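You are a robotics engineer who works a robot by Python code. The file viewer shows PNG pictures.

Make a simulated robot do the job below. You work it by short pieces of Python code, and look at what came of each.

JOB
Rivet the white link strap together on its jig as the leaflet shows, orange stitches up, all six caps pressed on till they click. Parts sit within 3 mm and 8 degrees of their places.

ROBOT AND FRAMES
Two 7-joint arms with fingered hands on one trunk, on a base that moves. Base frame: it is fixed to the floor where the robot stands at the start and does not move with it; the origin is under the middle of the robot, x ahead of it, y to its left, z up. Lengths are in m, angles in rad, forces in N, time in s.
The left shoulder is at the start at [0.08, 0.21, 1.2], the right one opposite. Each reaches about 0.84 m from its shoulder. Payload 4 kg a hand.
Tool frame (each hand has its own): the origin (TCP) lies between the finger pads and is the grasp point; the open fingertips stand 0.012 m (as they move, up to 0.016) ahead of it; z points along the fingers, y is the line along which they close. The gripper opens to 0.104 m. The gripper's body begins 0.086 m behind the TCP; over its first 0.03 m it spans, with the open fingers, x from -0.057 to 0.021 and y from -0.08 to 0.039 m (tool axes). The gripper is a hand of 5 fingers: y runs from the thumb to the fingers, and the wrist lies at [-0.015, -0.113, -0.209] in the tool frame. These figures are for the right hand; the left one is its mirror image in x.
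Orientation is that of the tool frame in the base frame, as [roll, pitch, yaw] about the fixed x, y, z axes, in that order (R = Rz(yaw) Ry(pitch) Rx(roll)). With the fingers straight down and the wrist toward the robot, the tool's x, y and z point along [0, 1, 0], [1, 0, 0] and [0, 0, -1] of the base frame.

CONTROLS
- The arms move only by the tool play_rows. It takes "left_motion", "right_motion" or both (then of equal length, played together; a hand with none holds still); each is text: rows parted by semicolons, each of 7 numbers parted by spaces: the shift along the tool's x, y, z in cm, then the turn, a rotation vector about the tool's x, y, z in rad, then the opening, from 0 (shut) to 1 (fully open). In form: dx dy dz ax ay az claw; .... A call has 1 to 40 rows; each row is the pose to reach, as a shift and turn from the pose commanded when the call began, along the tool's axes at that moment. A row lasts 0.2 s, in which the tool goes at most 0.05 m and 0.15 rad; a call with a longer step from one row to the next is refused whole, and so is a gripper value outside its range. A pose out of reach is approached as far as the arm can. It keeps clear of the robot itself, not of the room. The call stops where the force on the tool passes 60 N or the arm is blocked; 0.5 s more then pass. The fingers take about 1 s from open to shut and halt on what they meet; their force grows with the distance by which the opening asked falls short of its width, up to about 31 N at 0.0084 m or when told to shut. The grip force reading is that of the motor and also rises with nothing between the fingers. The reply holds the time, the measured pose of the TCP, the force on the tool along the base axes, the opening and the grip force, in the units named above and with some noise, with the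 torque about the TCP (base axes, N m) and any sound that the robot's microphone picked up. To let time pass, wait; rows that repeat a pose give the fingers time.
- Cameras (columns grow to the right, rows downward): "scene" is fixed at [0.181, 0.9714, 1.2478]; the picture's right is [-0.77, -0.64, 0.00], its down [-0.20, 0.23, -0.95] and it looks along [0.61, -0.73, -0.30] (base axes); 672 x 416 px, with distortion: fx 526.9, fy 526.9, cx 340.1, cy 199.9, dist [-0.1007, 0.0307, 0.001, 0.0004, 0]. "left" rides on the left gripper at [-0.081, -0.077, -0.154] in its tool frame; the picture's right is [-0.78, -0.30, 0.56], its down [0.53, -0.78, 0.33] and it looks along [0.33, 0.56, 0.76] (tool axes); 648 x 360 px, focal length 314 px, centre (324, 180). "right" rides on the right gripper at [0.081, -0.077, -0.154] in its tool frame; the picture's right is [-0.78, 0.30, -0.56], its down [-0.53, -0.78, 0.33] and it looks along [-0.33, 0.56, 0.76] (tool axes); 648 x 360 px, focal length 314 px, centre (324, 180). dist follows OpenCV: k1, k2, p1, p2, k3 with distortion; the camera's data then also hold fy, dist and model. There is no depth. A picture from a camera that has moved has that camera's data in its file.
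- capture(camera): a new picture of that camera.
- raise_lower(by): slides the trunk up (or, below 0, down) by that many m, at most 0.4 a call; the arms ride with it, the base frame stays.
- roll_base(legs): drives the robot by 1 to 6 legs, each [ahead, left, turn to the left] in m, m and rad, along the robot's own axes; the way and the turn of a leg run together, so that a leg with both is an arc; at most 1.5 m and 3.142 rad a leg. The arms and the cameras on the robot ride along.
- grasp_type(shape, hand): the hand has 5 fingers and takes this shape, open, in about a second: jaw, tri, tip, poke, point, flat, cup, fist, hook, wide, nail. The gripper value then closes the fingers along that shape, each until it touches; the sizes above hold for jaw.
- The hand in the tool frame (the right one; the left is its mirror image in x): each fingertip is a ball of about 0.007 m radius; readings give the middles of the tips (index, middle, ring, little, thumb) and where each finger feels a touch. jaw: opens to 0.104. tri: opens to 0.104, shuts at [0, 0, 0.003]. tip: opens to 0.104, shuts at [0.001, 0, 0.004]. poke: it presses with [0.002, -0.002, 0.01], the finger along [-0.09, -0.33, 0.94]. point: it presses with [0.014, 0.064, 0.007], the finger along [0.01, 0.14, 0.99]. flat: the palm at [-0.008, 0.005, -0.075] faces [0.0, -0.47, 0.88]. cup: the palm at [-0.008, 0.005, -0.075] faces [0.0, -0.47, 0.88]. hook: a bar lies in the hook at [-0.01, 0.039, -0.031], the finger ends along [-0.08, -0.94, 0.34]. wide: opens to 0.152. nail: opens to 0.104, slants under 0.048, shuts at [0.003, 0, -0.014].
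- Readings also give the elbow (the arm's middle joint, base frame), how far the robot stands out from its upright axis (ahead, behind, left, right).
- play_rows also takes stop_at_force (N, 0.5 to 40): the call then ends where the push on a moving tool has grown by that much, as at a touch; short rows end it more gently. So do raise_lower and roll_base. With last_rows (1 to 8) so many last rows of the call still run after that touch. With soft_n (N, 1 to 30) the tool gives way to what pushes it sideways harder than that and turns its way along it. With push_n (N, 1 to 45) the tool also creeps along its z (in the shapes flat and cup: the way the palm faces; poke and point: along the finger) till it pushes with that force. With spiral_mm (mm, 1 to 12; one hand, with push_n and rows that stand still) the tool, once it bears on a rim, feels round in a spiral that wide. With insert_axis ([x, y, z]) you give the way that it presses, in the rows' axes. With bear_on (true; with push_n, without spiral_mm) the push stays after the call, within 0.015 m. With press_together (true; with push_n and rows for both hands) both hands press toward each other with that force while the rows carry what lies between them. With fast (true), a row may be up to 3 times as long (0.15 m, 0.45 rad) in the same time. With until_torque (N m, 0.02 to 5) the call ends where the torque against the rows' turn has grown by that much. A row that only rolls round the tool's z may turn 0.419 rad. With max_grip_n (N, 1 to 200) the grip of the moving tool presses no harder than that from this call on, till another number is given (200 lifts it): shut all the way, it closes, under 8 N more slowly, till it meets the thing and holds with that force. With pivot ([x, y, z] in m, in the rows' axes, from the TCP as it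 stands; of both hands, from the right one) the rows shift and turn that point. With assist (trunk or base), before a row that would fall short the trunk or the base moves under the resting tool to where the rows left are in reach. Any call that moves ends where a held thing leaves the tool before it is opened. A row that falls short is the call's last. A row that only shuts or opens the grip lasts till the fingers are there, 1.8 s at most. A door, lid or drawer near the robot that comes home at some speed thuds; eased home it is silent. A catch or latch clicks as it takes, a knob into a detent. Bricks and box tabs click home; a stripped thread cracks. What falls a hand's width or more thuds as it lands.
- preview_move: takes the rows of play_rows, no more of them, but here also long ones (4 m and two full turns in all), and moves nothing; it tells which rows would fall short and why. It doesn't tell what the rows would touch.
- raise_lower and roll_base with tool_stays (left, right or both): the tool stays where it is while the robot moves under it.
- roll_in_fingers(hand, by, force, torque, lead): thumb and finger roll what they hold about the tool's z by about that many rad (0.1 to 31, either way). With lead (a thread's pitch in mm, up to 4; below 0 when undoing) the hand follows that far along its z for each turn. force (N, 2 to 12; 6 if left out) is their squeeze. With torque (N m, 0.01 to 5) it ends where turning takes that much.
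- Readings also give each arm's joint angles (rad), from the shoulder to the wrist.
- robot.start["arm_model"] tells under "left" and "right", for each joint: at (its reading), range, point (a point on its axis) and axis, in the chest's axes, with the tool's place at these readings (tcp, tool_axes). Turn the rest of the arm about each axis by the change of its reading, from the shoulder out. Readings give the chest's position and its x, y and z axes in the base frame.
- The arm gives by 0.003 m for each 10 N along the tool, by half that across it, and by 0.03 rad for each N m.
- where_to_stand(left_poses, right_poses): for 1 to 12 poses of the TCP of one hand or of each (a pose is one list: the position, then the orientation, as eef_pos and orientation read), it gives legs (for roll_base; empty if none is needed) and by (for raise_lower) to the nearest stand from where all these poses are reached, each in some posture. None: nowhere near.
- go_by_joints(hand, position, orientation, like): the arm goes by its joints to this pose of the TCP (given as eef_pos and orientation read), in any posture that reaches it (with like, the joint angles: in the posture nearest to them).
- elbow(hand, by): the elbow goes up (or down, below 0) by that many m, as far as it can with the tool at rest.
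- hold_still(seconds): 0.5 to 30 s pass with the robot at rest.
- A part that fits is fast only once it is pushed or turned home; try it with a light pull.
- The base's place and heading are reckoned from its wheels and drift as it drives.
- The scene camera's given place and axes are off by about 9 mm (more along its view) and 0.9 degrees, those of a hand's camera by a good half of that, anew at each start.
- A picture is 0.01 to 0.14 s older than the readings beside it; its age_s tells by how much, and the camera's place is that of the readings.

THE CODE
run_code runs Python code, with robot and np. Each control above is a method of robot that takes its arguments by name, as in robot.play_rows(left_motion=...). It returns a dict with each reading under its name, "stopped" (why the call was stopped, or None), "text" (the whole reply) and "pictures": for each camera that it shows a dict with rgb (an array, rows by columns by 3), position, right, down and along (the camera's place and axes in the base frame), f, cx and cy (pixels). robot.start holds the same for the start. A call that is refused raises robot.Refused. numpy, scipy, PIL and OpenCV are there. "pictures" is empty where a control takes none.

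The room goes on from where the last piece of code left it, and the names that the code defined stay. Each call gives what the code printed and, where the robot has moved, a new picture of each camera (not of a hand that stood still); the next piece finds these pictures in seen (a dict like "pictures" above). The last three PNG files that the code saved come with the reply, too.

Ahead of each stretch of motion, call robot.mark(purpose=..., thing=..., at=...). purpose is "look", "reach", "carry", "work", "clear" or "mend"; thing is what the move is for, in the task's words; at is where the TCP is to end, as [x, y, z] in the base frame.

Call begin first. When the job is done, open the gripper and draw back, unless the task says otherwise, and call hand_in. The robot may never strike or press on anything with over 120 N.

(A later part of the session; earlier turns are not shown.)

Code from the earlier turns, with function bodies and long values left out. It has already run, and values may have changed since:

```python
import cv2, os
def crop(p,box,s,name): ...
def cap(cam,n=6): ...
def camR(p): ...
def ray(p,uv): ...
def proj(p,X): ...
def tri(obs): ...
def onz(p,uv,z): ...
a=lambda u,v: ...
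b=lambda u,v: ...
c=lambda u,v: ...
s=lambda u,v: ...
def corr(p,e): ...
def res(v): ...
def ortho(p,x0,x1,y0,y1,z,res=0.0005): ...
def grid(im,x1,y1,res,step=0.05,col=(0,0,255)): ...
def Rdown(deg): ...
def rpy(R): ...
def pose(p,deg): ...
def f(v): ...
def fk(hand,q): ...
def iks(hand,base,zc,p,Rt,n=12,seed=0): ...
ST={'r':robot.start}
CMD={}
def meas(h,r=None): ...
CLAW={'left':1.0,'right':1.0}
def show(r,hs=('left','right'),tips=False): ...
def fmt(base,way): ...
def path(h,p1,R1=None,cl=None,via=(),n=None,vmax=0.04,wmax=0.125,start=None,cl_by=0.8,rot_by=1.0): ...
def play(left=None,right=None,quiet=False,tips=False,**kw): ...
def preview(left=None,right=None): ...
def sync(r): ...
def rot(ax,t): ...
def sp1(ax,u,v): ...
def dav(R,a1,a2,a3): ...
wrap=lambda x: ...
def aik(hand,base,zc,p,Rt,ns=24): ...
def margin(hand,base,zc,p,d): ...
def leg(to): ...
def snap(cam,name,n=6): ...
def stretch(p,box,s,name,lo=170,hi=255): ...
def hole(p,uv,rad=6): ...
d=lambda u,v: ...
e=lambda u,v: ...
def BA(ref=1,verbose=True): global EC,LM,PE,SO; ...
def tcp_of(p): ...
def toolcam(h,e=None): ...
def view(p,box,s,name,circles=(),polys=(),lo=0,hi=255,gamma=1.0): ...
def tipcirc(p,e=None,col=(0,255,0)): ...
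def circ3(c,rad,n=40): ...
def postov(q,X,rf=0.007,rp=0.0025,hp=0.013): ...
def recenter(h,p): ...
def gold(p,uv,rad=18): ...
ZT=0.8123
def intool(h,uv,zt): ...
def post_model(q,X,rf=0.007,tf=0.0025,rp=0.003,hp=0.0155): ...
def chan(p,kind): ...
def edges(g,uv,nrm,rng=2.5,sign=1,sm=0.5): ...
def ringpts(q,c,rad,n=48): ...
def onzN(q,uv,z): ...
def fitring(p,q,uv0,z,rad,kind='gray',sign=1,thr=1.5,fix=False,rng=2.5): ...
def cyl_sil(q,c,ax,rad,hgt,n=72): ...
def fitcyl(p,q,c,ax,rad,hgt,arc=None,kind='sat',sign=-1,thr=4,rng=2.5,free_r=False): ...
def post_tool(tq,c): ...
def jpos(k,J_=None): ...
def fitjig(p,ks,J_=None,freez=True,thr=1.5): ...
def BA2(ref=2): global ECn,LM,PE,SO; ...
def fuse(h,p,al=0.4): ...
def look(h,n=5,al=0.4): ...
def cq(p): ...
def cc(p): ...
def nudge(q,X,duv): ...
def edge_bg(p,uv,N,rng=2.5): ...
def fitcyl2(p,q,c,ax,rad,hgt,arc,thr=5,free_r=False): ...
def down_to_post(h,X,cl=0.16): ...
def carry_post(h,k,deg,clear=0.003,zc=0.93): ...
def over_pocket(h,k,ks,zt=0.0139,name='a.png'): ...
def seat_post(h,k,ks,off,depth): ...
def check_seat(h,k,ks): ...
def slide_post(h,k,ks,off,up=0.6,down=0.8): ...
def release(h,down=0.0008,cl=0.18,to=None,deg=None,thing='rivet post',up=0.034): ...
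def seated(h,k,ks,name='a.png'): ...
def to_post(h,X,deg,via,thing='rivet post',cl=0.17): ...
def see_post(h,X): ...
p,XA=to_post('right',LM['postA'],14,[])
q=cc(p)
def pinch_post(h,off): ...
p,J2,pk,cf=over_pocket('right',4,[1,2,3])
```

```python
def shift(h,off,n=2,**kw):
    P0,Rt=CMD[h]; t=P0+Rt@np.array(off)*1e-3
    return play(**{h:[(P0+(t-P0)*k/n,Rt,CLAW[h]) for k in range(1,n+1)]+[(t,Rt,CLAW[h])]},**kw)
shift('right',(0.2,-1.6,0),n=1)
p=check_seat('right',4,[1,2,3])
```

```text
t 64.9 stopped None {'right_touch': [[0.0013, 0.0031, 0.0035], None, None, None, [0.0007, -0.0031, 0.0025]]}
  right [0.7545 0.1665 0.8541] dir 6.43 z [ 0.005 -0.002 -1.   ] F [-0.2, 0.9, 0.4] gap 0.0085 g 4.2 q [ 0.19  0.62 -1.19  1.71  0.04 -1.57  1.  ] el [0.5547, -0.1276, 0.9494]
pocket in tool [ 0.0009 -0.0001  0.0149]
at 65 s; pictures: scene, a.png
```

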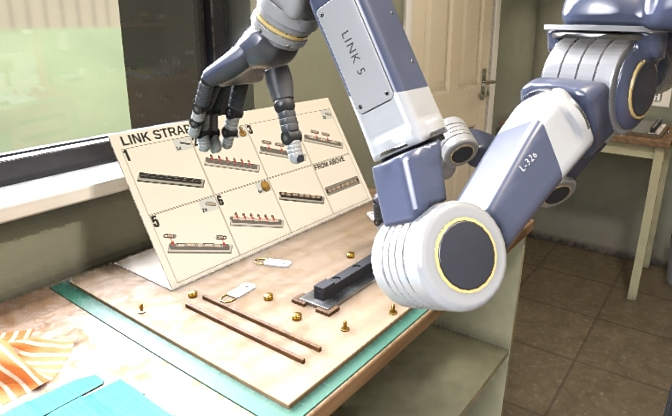

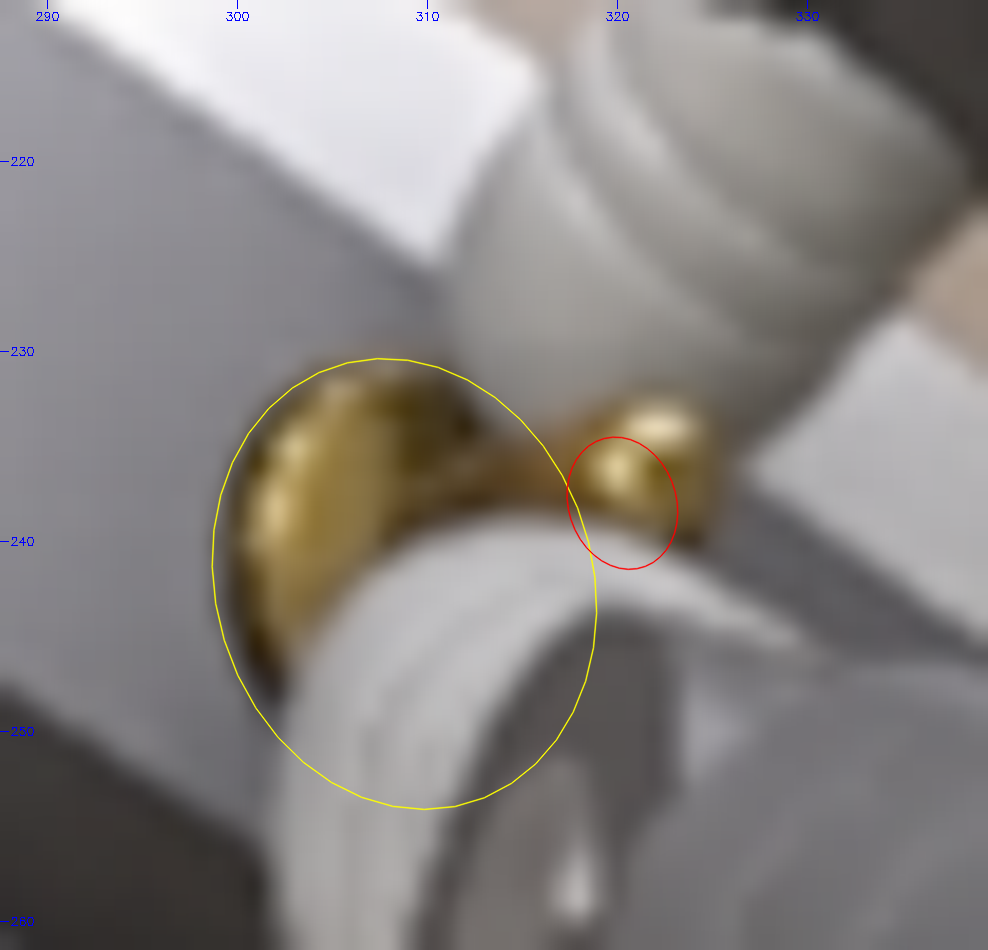

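```python
def lower_post(h,k,ks,off,depth):
    P0,Rt=CMD[h]; p1=P0+Rt@np.array([off[0],off[1],0])*1e-3; cl=CLAW[h]; n=int(np.ceil(depth))
    play(**{h:[(p1-[0,0,depth*1e-3*i/n],Rt,cl) for i in range(1,n+1)]+[(p1-[0,0,depth*1e-3],Rt,cl)]},stop_at_force=2.0)
    return check_seat(h,k,ks)
p=lower_post('right',4,[1,2,3],(-0.2,0),2.6)
```

```text
t 66.1 stopped None {'right_touch': [[0.0005, 0.0033, 0.0032], None, None, None, [0.0011, -0.0039, 0.0019]]}
  right [0.7554 0.1649 0.8515] dir 6.43 z [ 0.005 -0.002 -1.   ] F [0.2, 0.3, -0.1] gap 0.0085 g 4.2 q [ 0.19  0.62 -1.19  1.7   0.03 -1.56  1.  ] el [0.5493, -0.132, 0.949]
pocket in tool [0.0013 0.0001 0.0133]
at 66 s; pictures: scene, a.png
```

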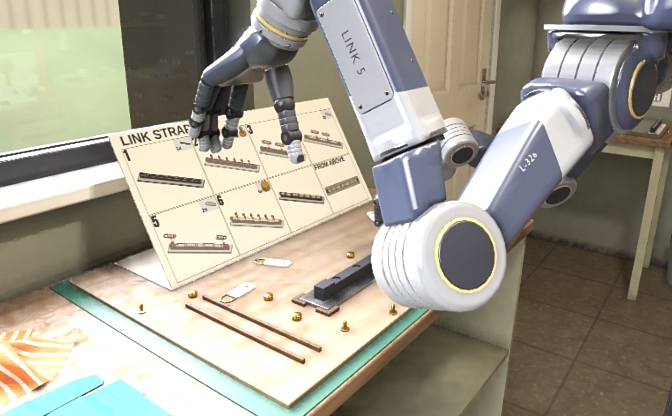

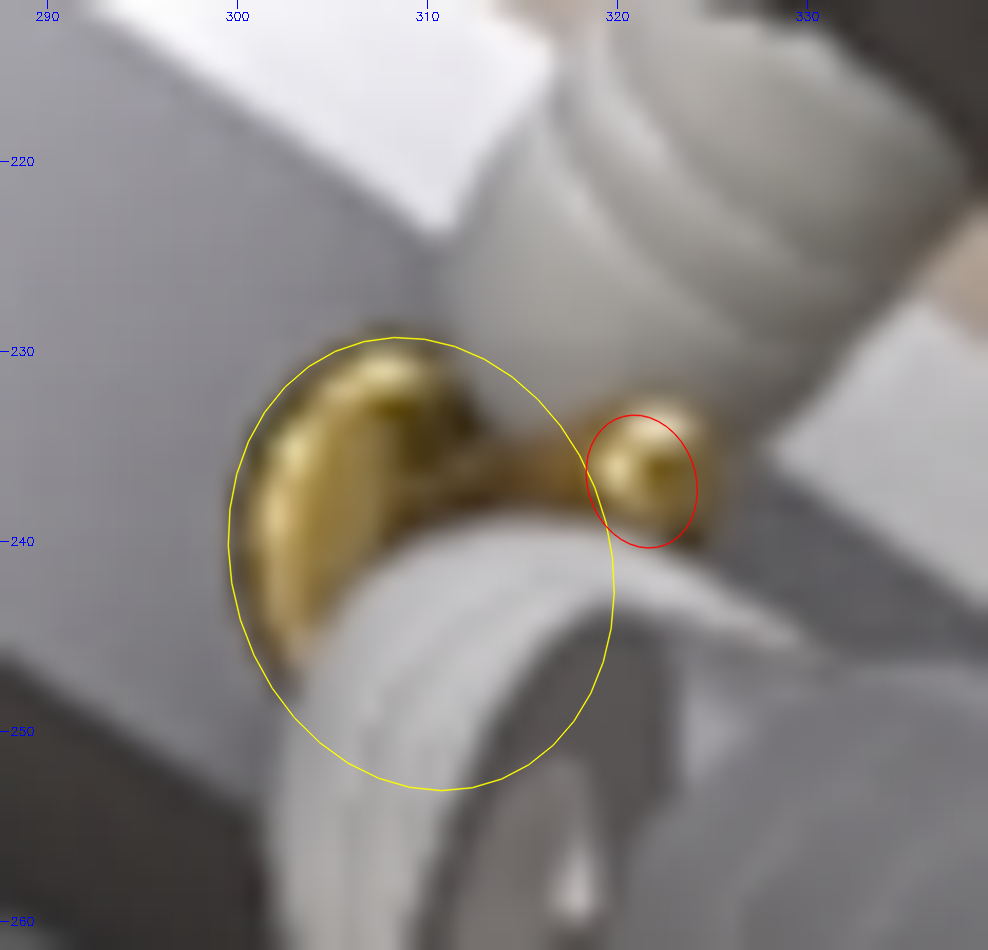

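```python
release('right',down=0.001)
p,J2=seated('right',4,[1,2,3])
print(margin('right',(0.297,0.116,0.063),1.2,(0.627,0.339,0.826),20))
```

```text
t 68.0 stopped None {}
  right [0.7549 0.1659 0.8864] dir 6.43 z [ 0.005 -0.002 -1.   ] F [-0.7, -0.3, 0.7] gap 0.0209 g 0.0 q [ 0.15  0.68 -1.13  1.75  0.08 -1.66  0.99] el [0.5658, -0.1232, 0.9598]
{'c6': array([0.7614, 0.0465, 0.8395]), 'yaw': np.float64(0.057909709779802976), 'res': 0.0622852129317274}
-9
at 68 s; pictures: scene, right, a.png
```

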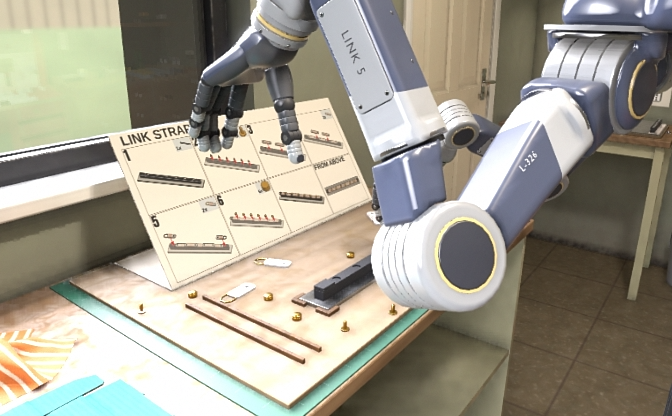

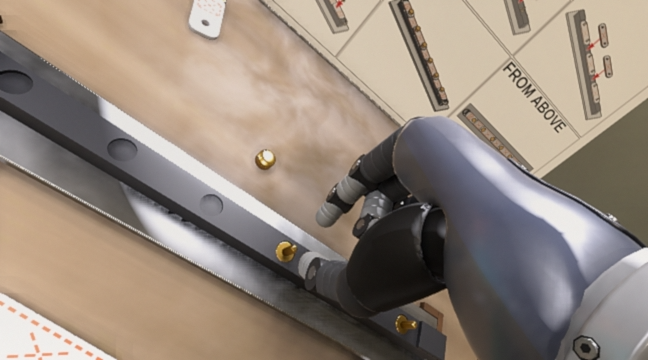

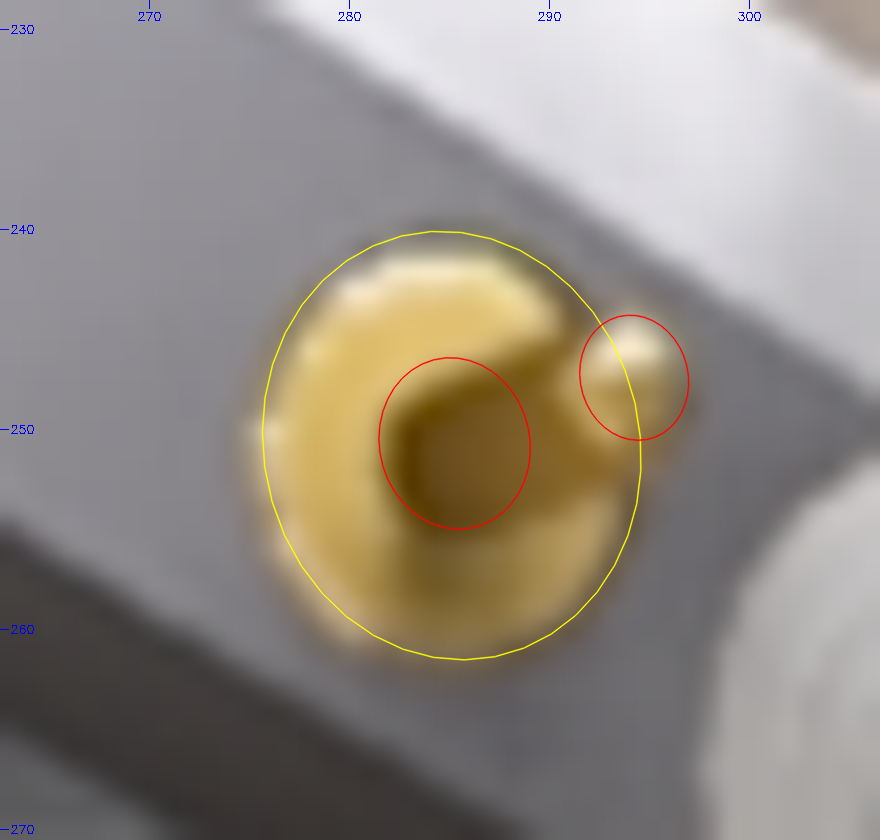

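```python
t=LM['postB']+[0,0,0.014]; print(preview(right=path('right',t,Rdown(25),0.17,via=[t+[0,0,0.08]]))[:300])
o,D=aik('right',(0.297,0.116,0.063),1.2,t,Rdown(25)); print(D,[(round(a_[0],2),a_[2].round(2).tolist()) for a_ in o if a_[0]>0.2])
```

```text
every row is in reach
right fingertips at the last pose, as now bent (base frame): [[0.64, 0.347, 0.823], [0.626, 0.33, 0.875], [0.631, 0.313, 0.883], [0.633, 0.303, 0.889], [0.611, 0.332, 0.824]]
0.42749383035297256 [(np.float64(0.39), [0.66, 0.04, 1.22]), (np.float64(0.57), [0.67, 0.02, 1.17]), (np.float64(0.63), [0.66, -0.0, 1.11]), (np.float64(0.54), [0.64, -0.02, 1.06]), (np.float64(0.48), [0.61, -0.03, 1.01]), (np.float64(0.45), [0.57, -0.03, 0.97]), (np.float64(0.45), [0.52, -0.03, 0.94]), (np.float64(0.49), [0.47, -0.01, 0.92]), (np.float64(0.56), [0.41, 0.0, 0.92]), (np.float64(0.22), [0.36, 0.03, 0.93]), (np.float64(0.49), [0.31, 0.06, 0.95]), (np.float64(0.37), [0.28, 0.09, 0.98])]
at 68 s; pictures: scene
```

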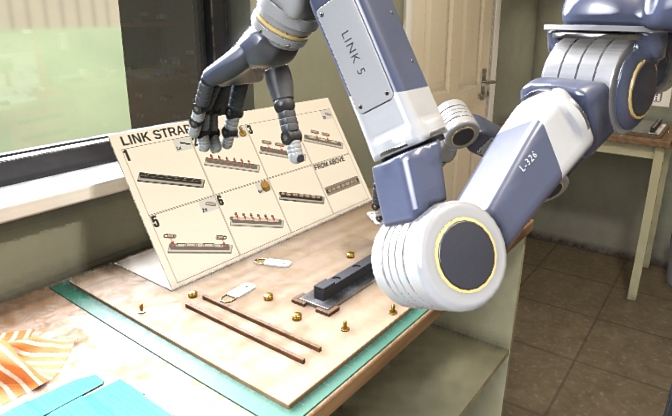

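```python
JIG={'c6':np.array([0.7617,0.0456,0.8395]),'yaw':0.0572}
p,XB=to_post('right',LM['postB'],20,[])
if np.linalg.norm(XB-LM['postB'])<0.004: p,XB2=down_to_post('right',XB)
```

```text
t 70.0 stopped None {}
  right [0.6255 0.3375 0.8555] dir 19.43 z [-0.002 -0.004 -1.   ] F [-0.3, 0.0, -0.6] gap 0.0171 g 0.0 q [-0.47  0.8  -1.14  1.47  0.1  -1.64  1.28] el [0.5752, 0.0007, 0.9826]
(array([0.6277, 0.3407, 0.8123]), np.float64(0.006873785284930911), 48, 0.10670947941282306) [0.7824 1.6912 0.    ]
t 71.2 stopped None {}
  right [0.628  0.3412 0.8252] dir 19.43 z [-0.003 -0.002 -1.   ] F [1.5, 0.7, -0.7] gap 0.0152 g 0.1 q [-0.47  0.75 -1.15  1.41  0.06 -1.56  1.3 ] el [0.5702, -0.0039, 0.977]
post in tool [-0.0008  0.0004  0.0137] (33, 0.11087100379255188)
at 71 s; pictures: scene, right, b.png, a.png
```

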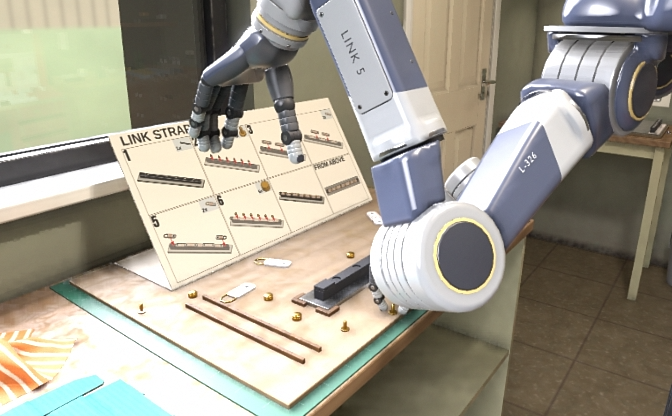

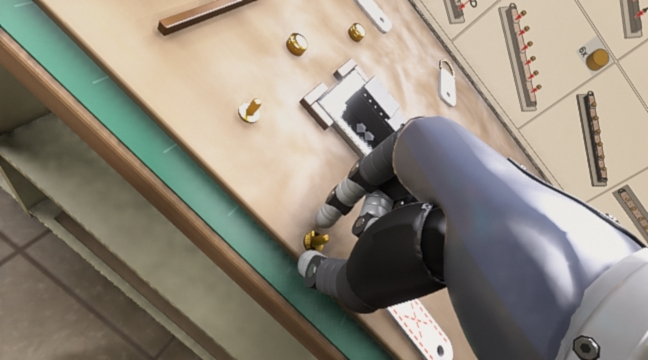

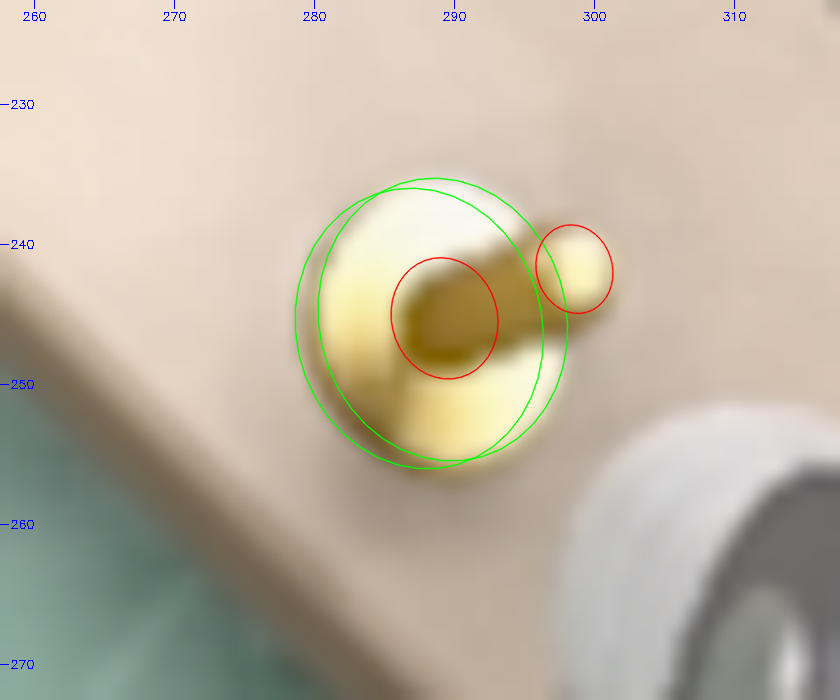

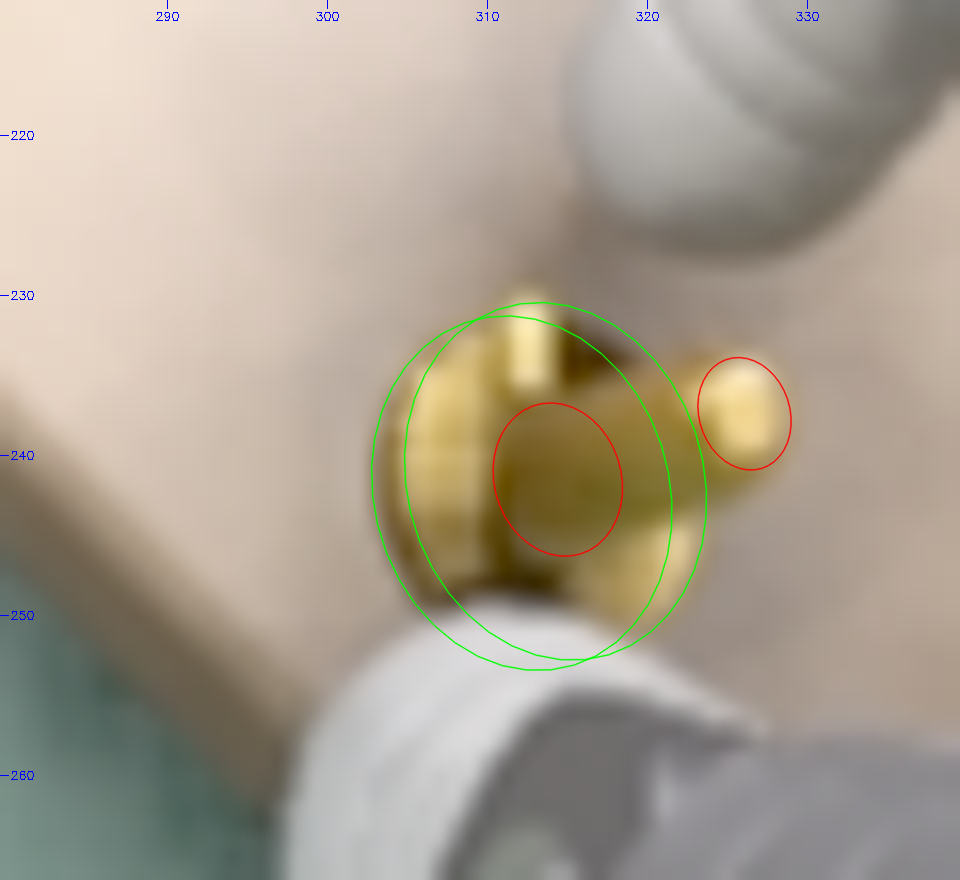

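```python
p=pinch_post('right',(-1.6,0.0,0)); os.replace('a.png','c.png')
def holding(h):
    t=ST['r'].get(h+'_touch'); return bool(t and t[0] and t[4] and ST['r'][h+'_gripper_force']>2)
if holding('right'):
    carry_post('right',3,6,clear=0.003,zc=0.915)
    p,J2,pk,cf=over_pocket('right',3,[1,2])
```

```text
t 72.8 stopped None {'right_touch': [[0.0019, 0.0015, 0.0031], None, None, None, [0.001, -0.0043, 0.002]]}
  right [0.6281 0.3393 0.8259] dir 19.43 z [-0.003 -0.002 -1.   ] F [-0.4, 0.5, -0.1] gap 0.0078 g 4.1 q [-0.46  0.75 -1.16  1.42  0.06 -1.56  1.29] el [0.5702, -0.0057, 0.9753]
    [[0.001, 0.0069, 0.0024], [-0.0096, -0.0035, -0.0537], [-0.0248, -0.0065, -0.0606], [-0.0359, -0.0078, -0.0658], [0.0001, -0.0103, 0.0026]]
t 75.1 stopped None {'right_touch': [[0.0008, 0.0019, 0.0024], None, None, None, [0.0011, -0.0037, 0.0014]]}
  right [0.7517 0.2224 0.8577] dir 6.31 z [-0.001  0.001 -1.   ] F [0.1, -1.0, 0.4] gap 0.0077 g 4.2 q [-0.06  0.72 -1.11  1.56  0.06 -1.59  1.12] el [0.5834, -0.0828, 0.9651]
    [[0.001, 0.0069, 0.0024], [-0.0096, -0.0033, -0.054], [-0.0247, -0.006, -0.0623], [-0.0358, -0.007, -0.0667], [0.0001, -0.0103, 0.0026]]
jig {'c6': array([0.7611, 0.046 , 0.8368]), 'yaw': np.float64(0.056709380744205715), 'res': 0.05500544561289587} 
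pocket in tool [ 0.0019 -0.0003  0.0202] flange [0.0009 0.0003 0.0139] (20, 0.2619208103251355) offset [ 1.0019 -0.5915  6.3069]
at 75 s; pictures: scene, right, c.png, a.png, b.png
```

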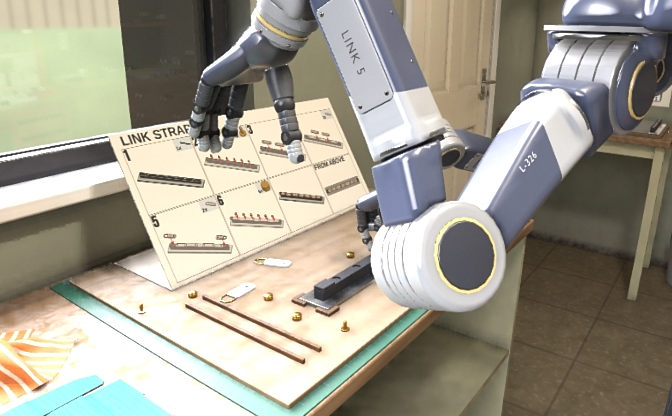

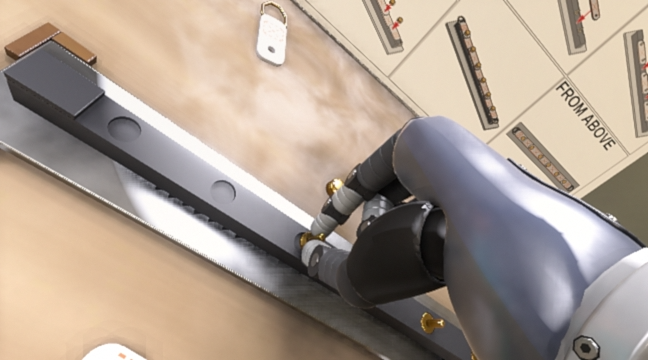

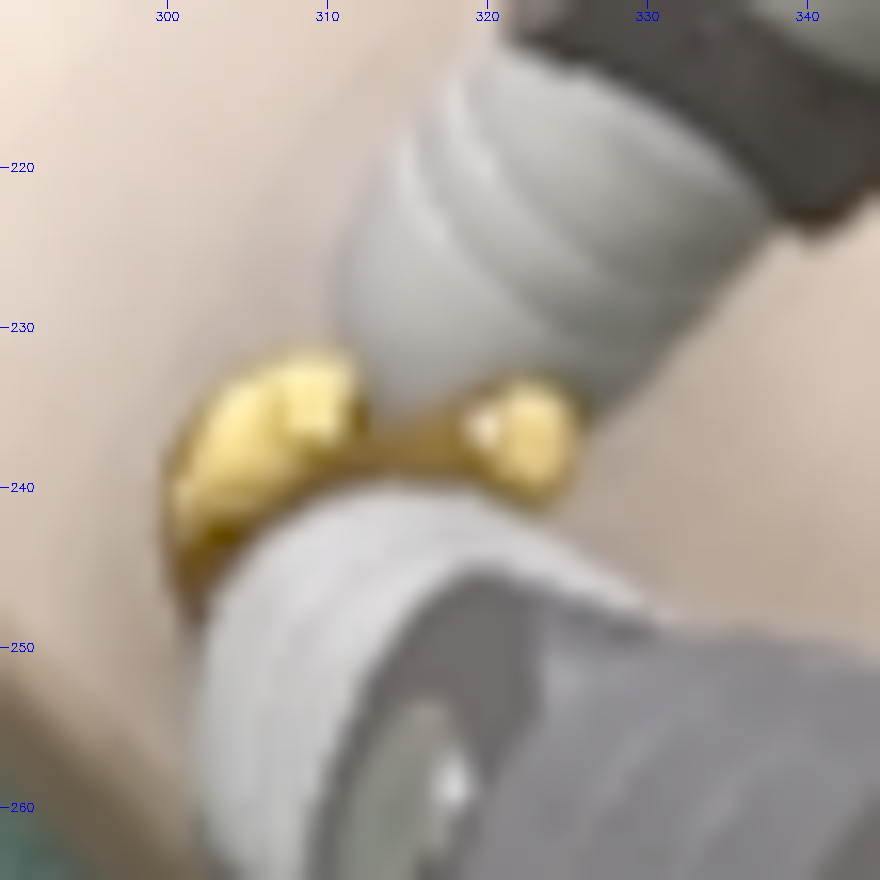

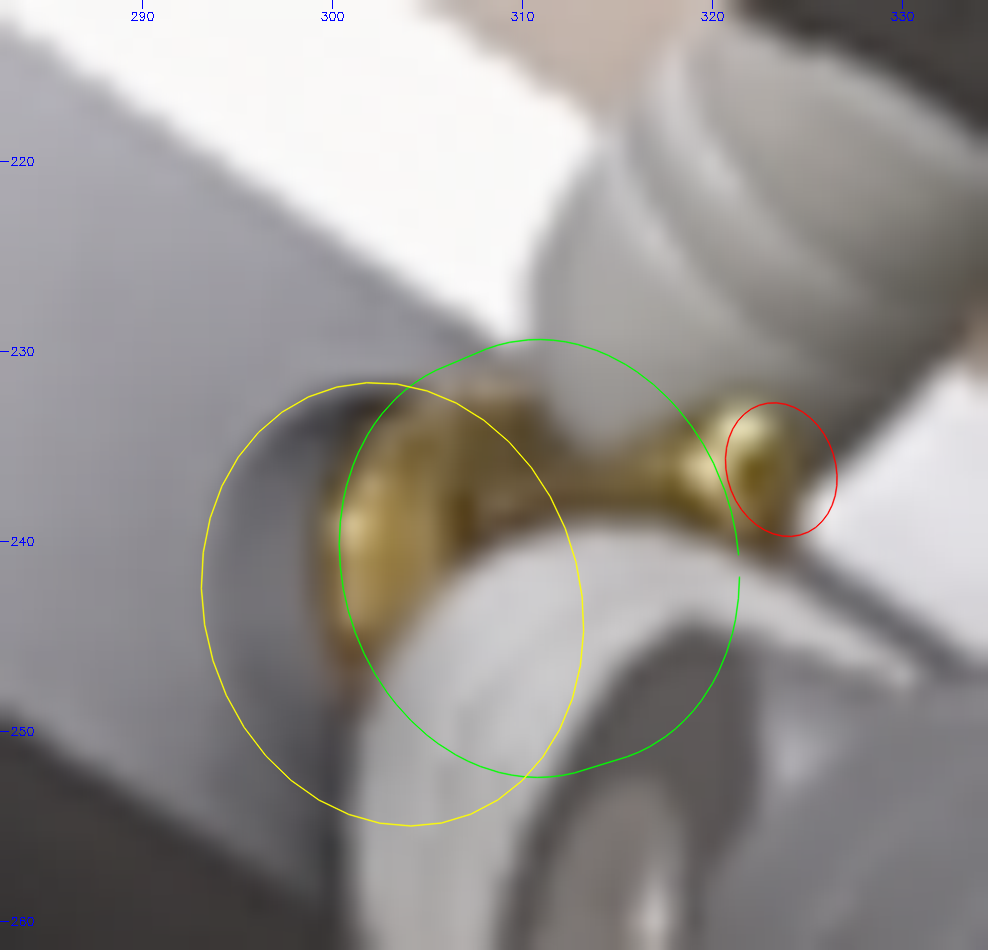

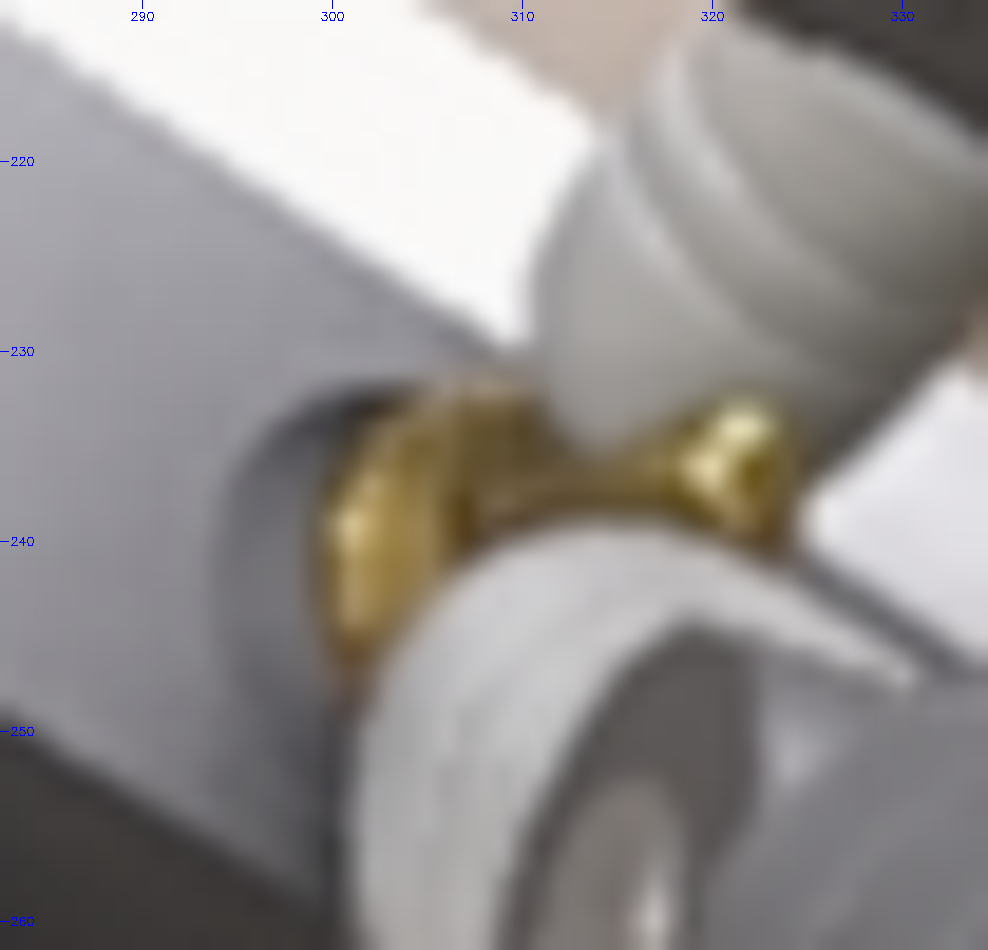

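```python
shift('right',(1.3,0.2,3.2),n=2)
p=check_seat('right',3,[1,2])
```

```text
t 75.8 stopped None {'right_touch': [[0.0012, 0.0022, 0.0026], None, None, None, [0.001, -0.004, 0.0018]]}
  right [0.751  0.2266 0.8533] dir 6.31 z [-0.002  0.001 -1.   ] F [0.2, -0.4, 0.1] gap 0.0079 g 4.1 q [-0.07  0.72 -1.11  1.54  0.06 -1.58  1.13] el [0.5794, -0.0828, 0.9651]
pocket in tool [-0.0007 -0.0004  0.0145]
at 76 s; pictures: scene, right, a.png
```

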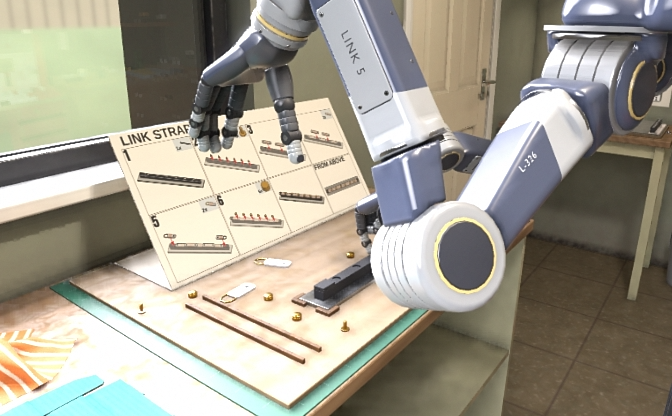

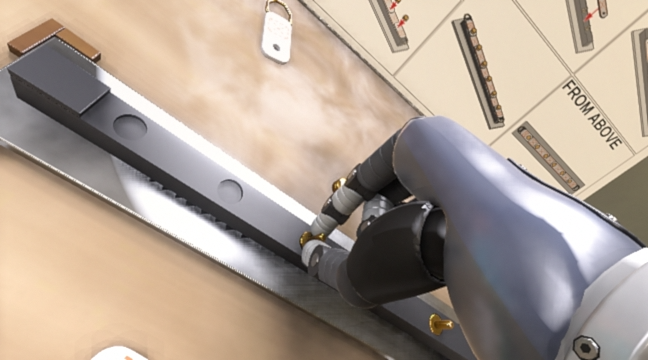

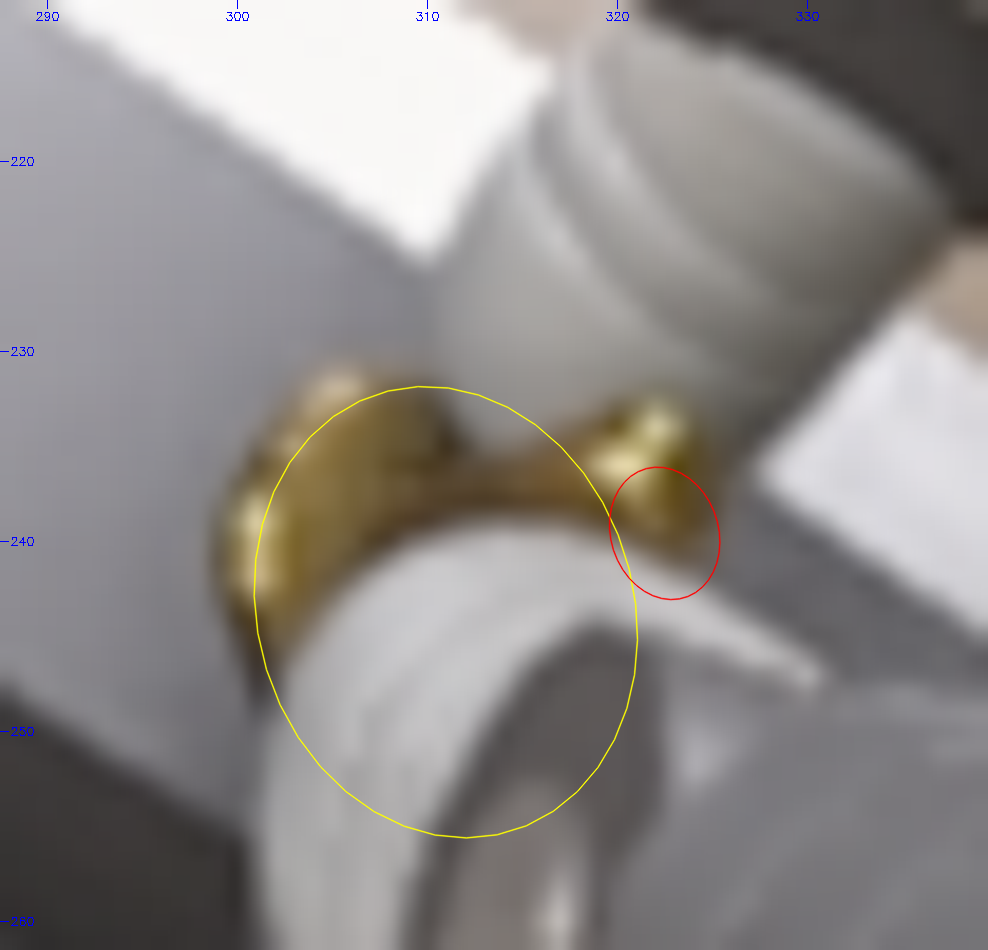

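```python
shift('right',(-2.1,0.6,-0.2),n=1)
p=check_seat('right',3,[1,2])
```

```text
t 76.5 stopped None {'right_touch': [[0.0008, 0.0021, 0.0027], None, None, None, [0.0008, -0.0042, 0.0013]]}
  right [0.7528 0.2235 0.8525] dir 6.31 z [-0.001  0.003 -1.   ] F [1.2, -0.3, -0.6] gap 0.0073 g 3.8 q [-0.06  0.71 -1.11  1.55  0.05 -1.58  1.12] el [0.5758, -0.0845, 0.9655]
pocket in tool [ 0.0027 -0.0003  0.014 ]
at 77 s; pictures: scene, right, a.png
```

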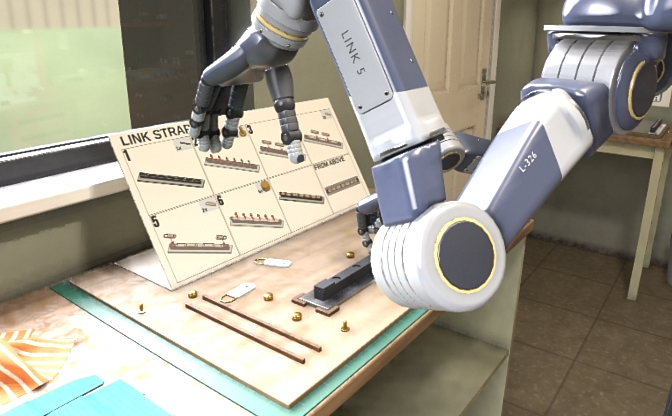

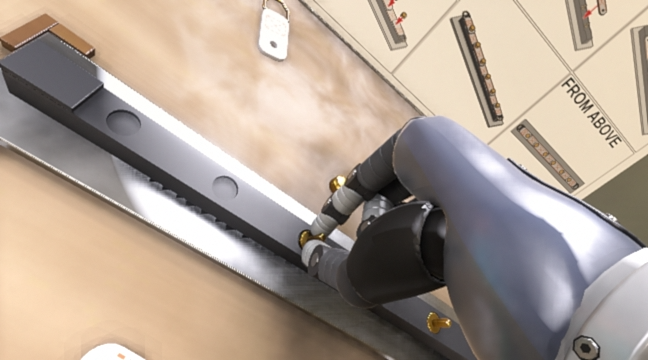

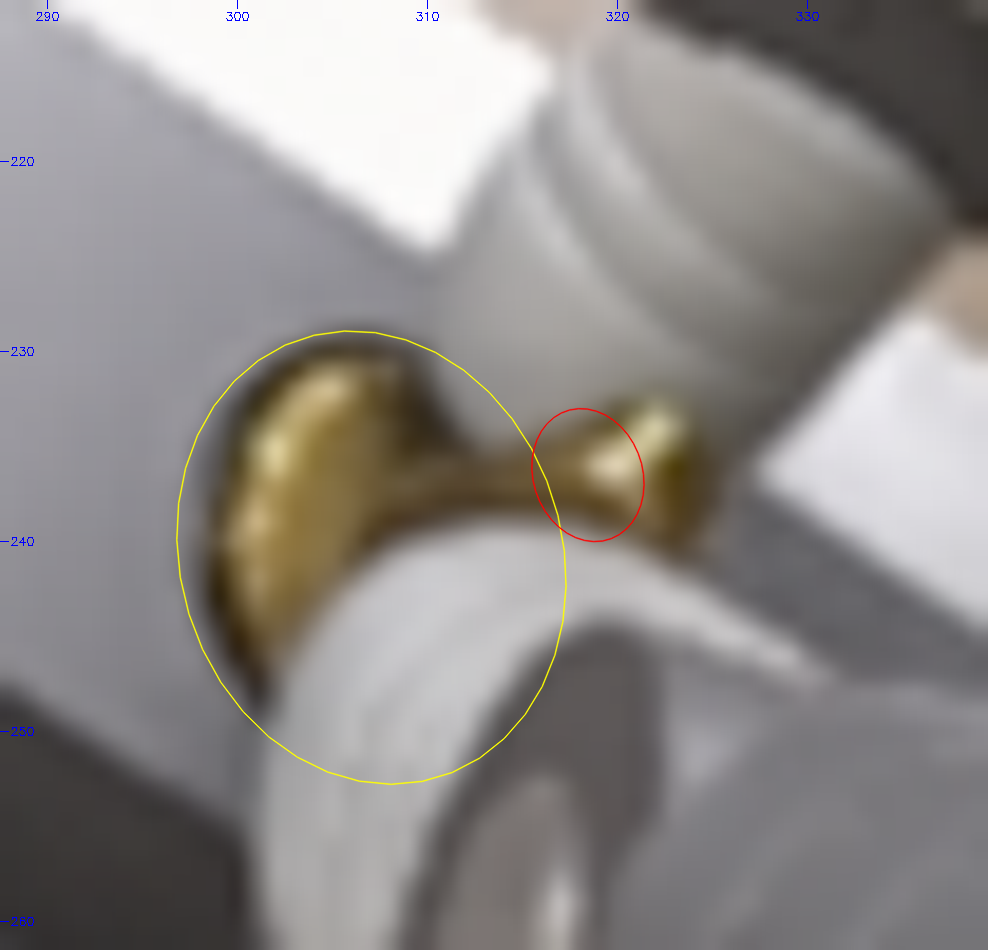

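```python
r=robot.hold_still(seconds=0.6); ST['r']=r
p=check_seat('right',3,[1,2])
```

```text
pocket in tool [ 0.0025 -0.0005  0.0142]
at 77 s; pictures: scene, a.png
```

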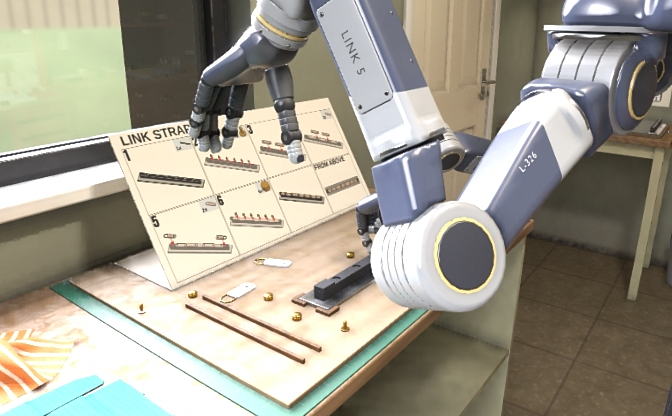

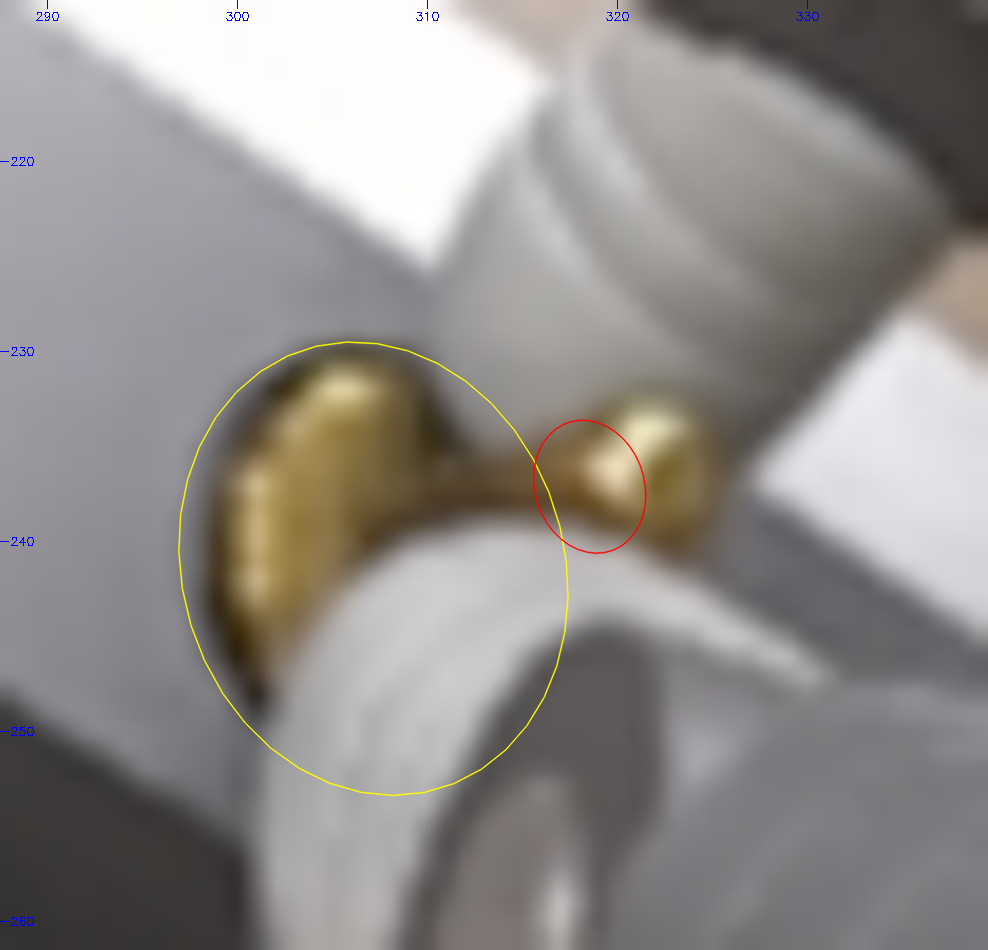

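```python
p=lower_post('right',3,[1,2],(0.2,0),2.2)
```

```text
t 78.5 stopped stopped in row 4 (right hand): the force on the tool changed by as much as was asked; the commanded pose now lies on the row's line, as far along as the tool got {'right_touch': [[0.001, 0.0017, 0.0034], None, None, None, [0.0012, -0.0036, 0.0013]]}
  right [0.7522 0.2247 0.852 ] dir 6.31 z [-0.002  0.001 -1.   ] F [-0.5, 0.2, 0.5] gap 0.0073 g 4.3 q [-0.06  0.71 -1.11  1.54  0.05 -1.58  1.12] el [0.5773, -0.0814, 0.9643]
pocket in tool [ 0.0017 -0.0012  0.0129]
at 78 s; pictures: scene, a.png
```

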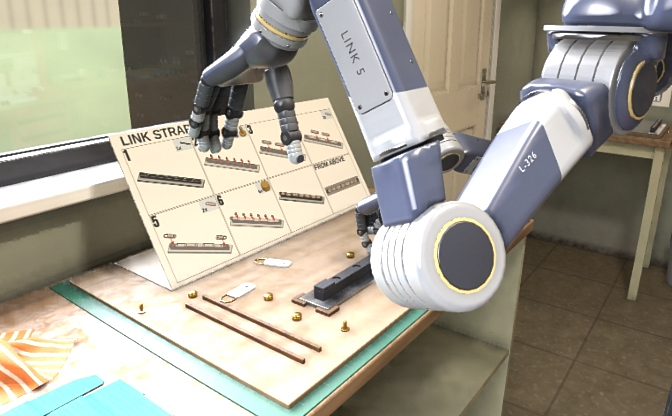

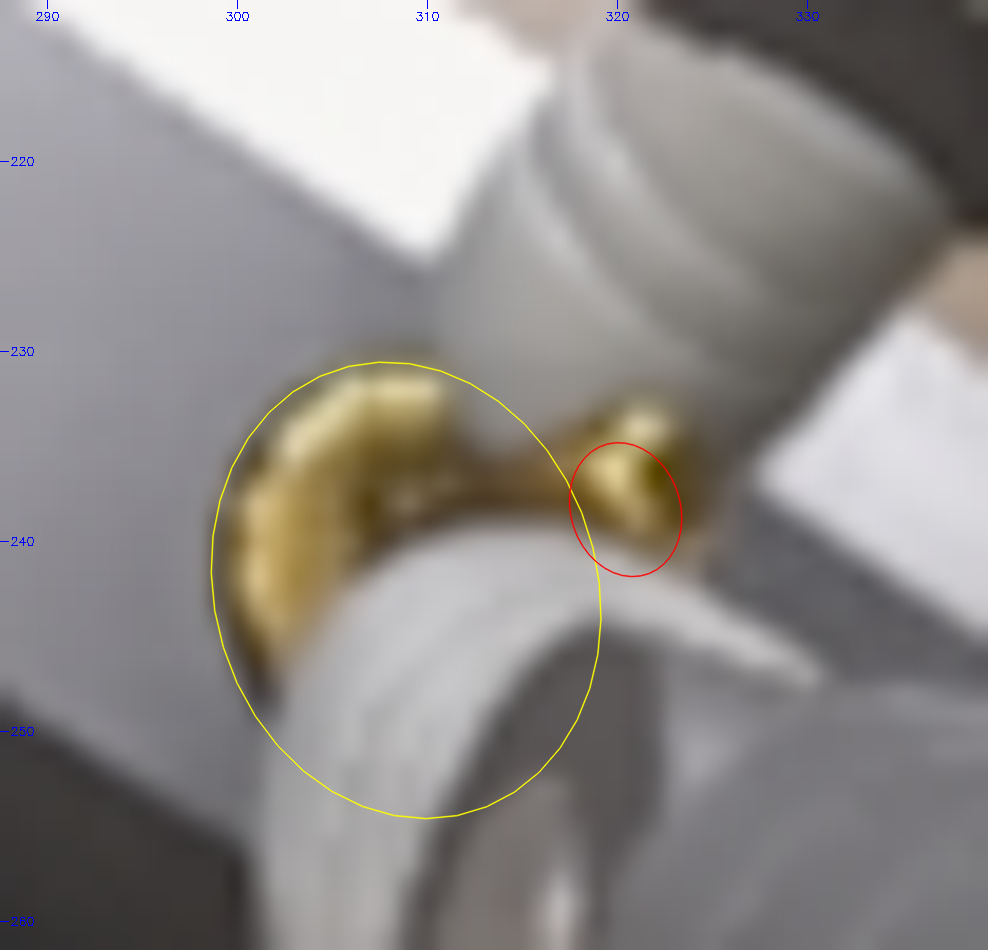

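```python
release('right',down=0.0003)
p,J2=seated('right',3,[1,2])
```

```text
t 80.5 stopped None {}
  right [0.7524 0.223  0.8847] dir 6.31 z [-0.001  0.003 -1.   ] F [1.1, -0.7, -0.6] gap 0.0163 g 0.1 q [-0.08  0.76 -1.06  1.59  0.09 -1.66  1.1 ] el [0.5905, -0.075, 0.9767]
{'c6': array([0.7614, 0.0455, 0.8399]), 'yaw': np.float64(0.05964162829407833), 'res': 0.05971017906123517}
at 80 s; pictures: scene, right, a.png
```

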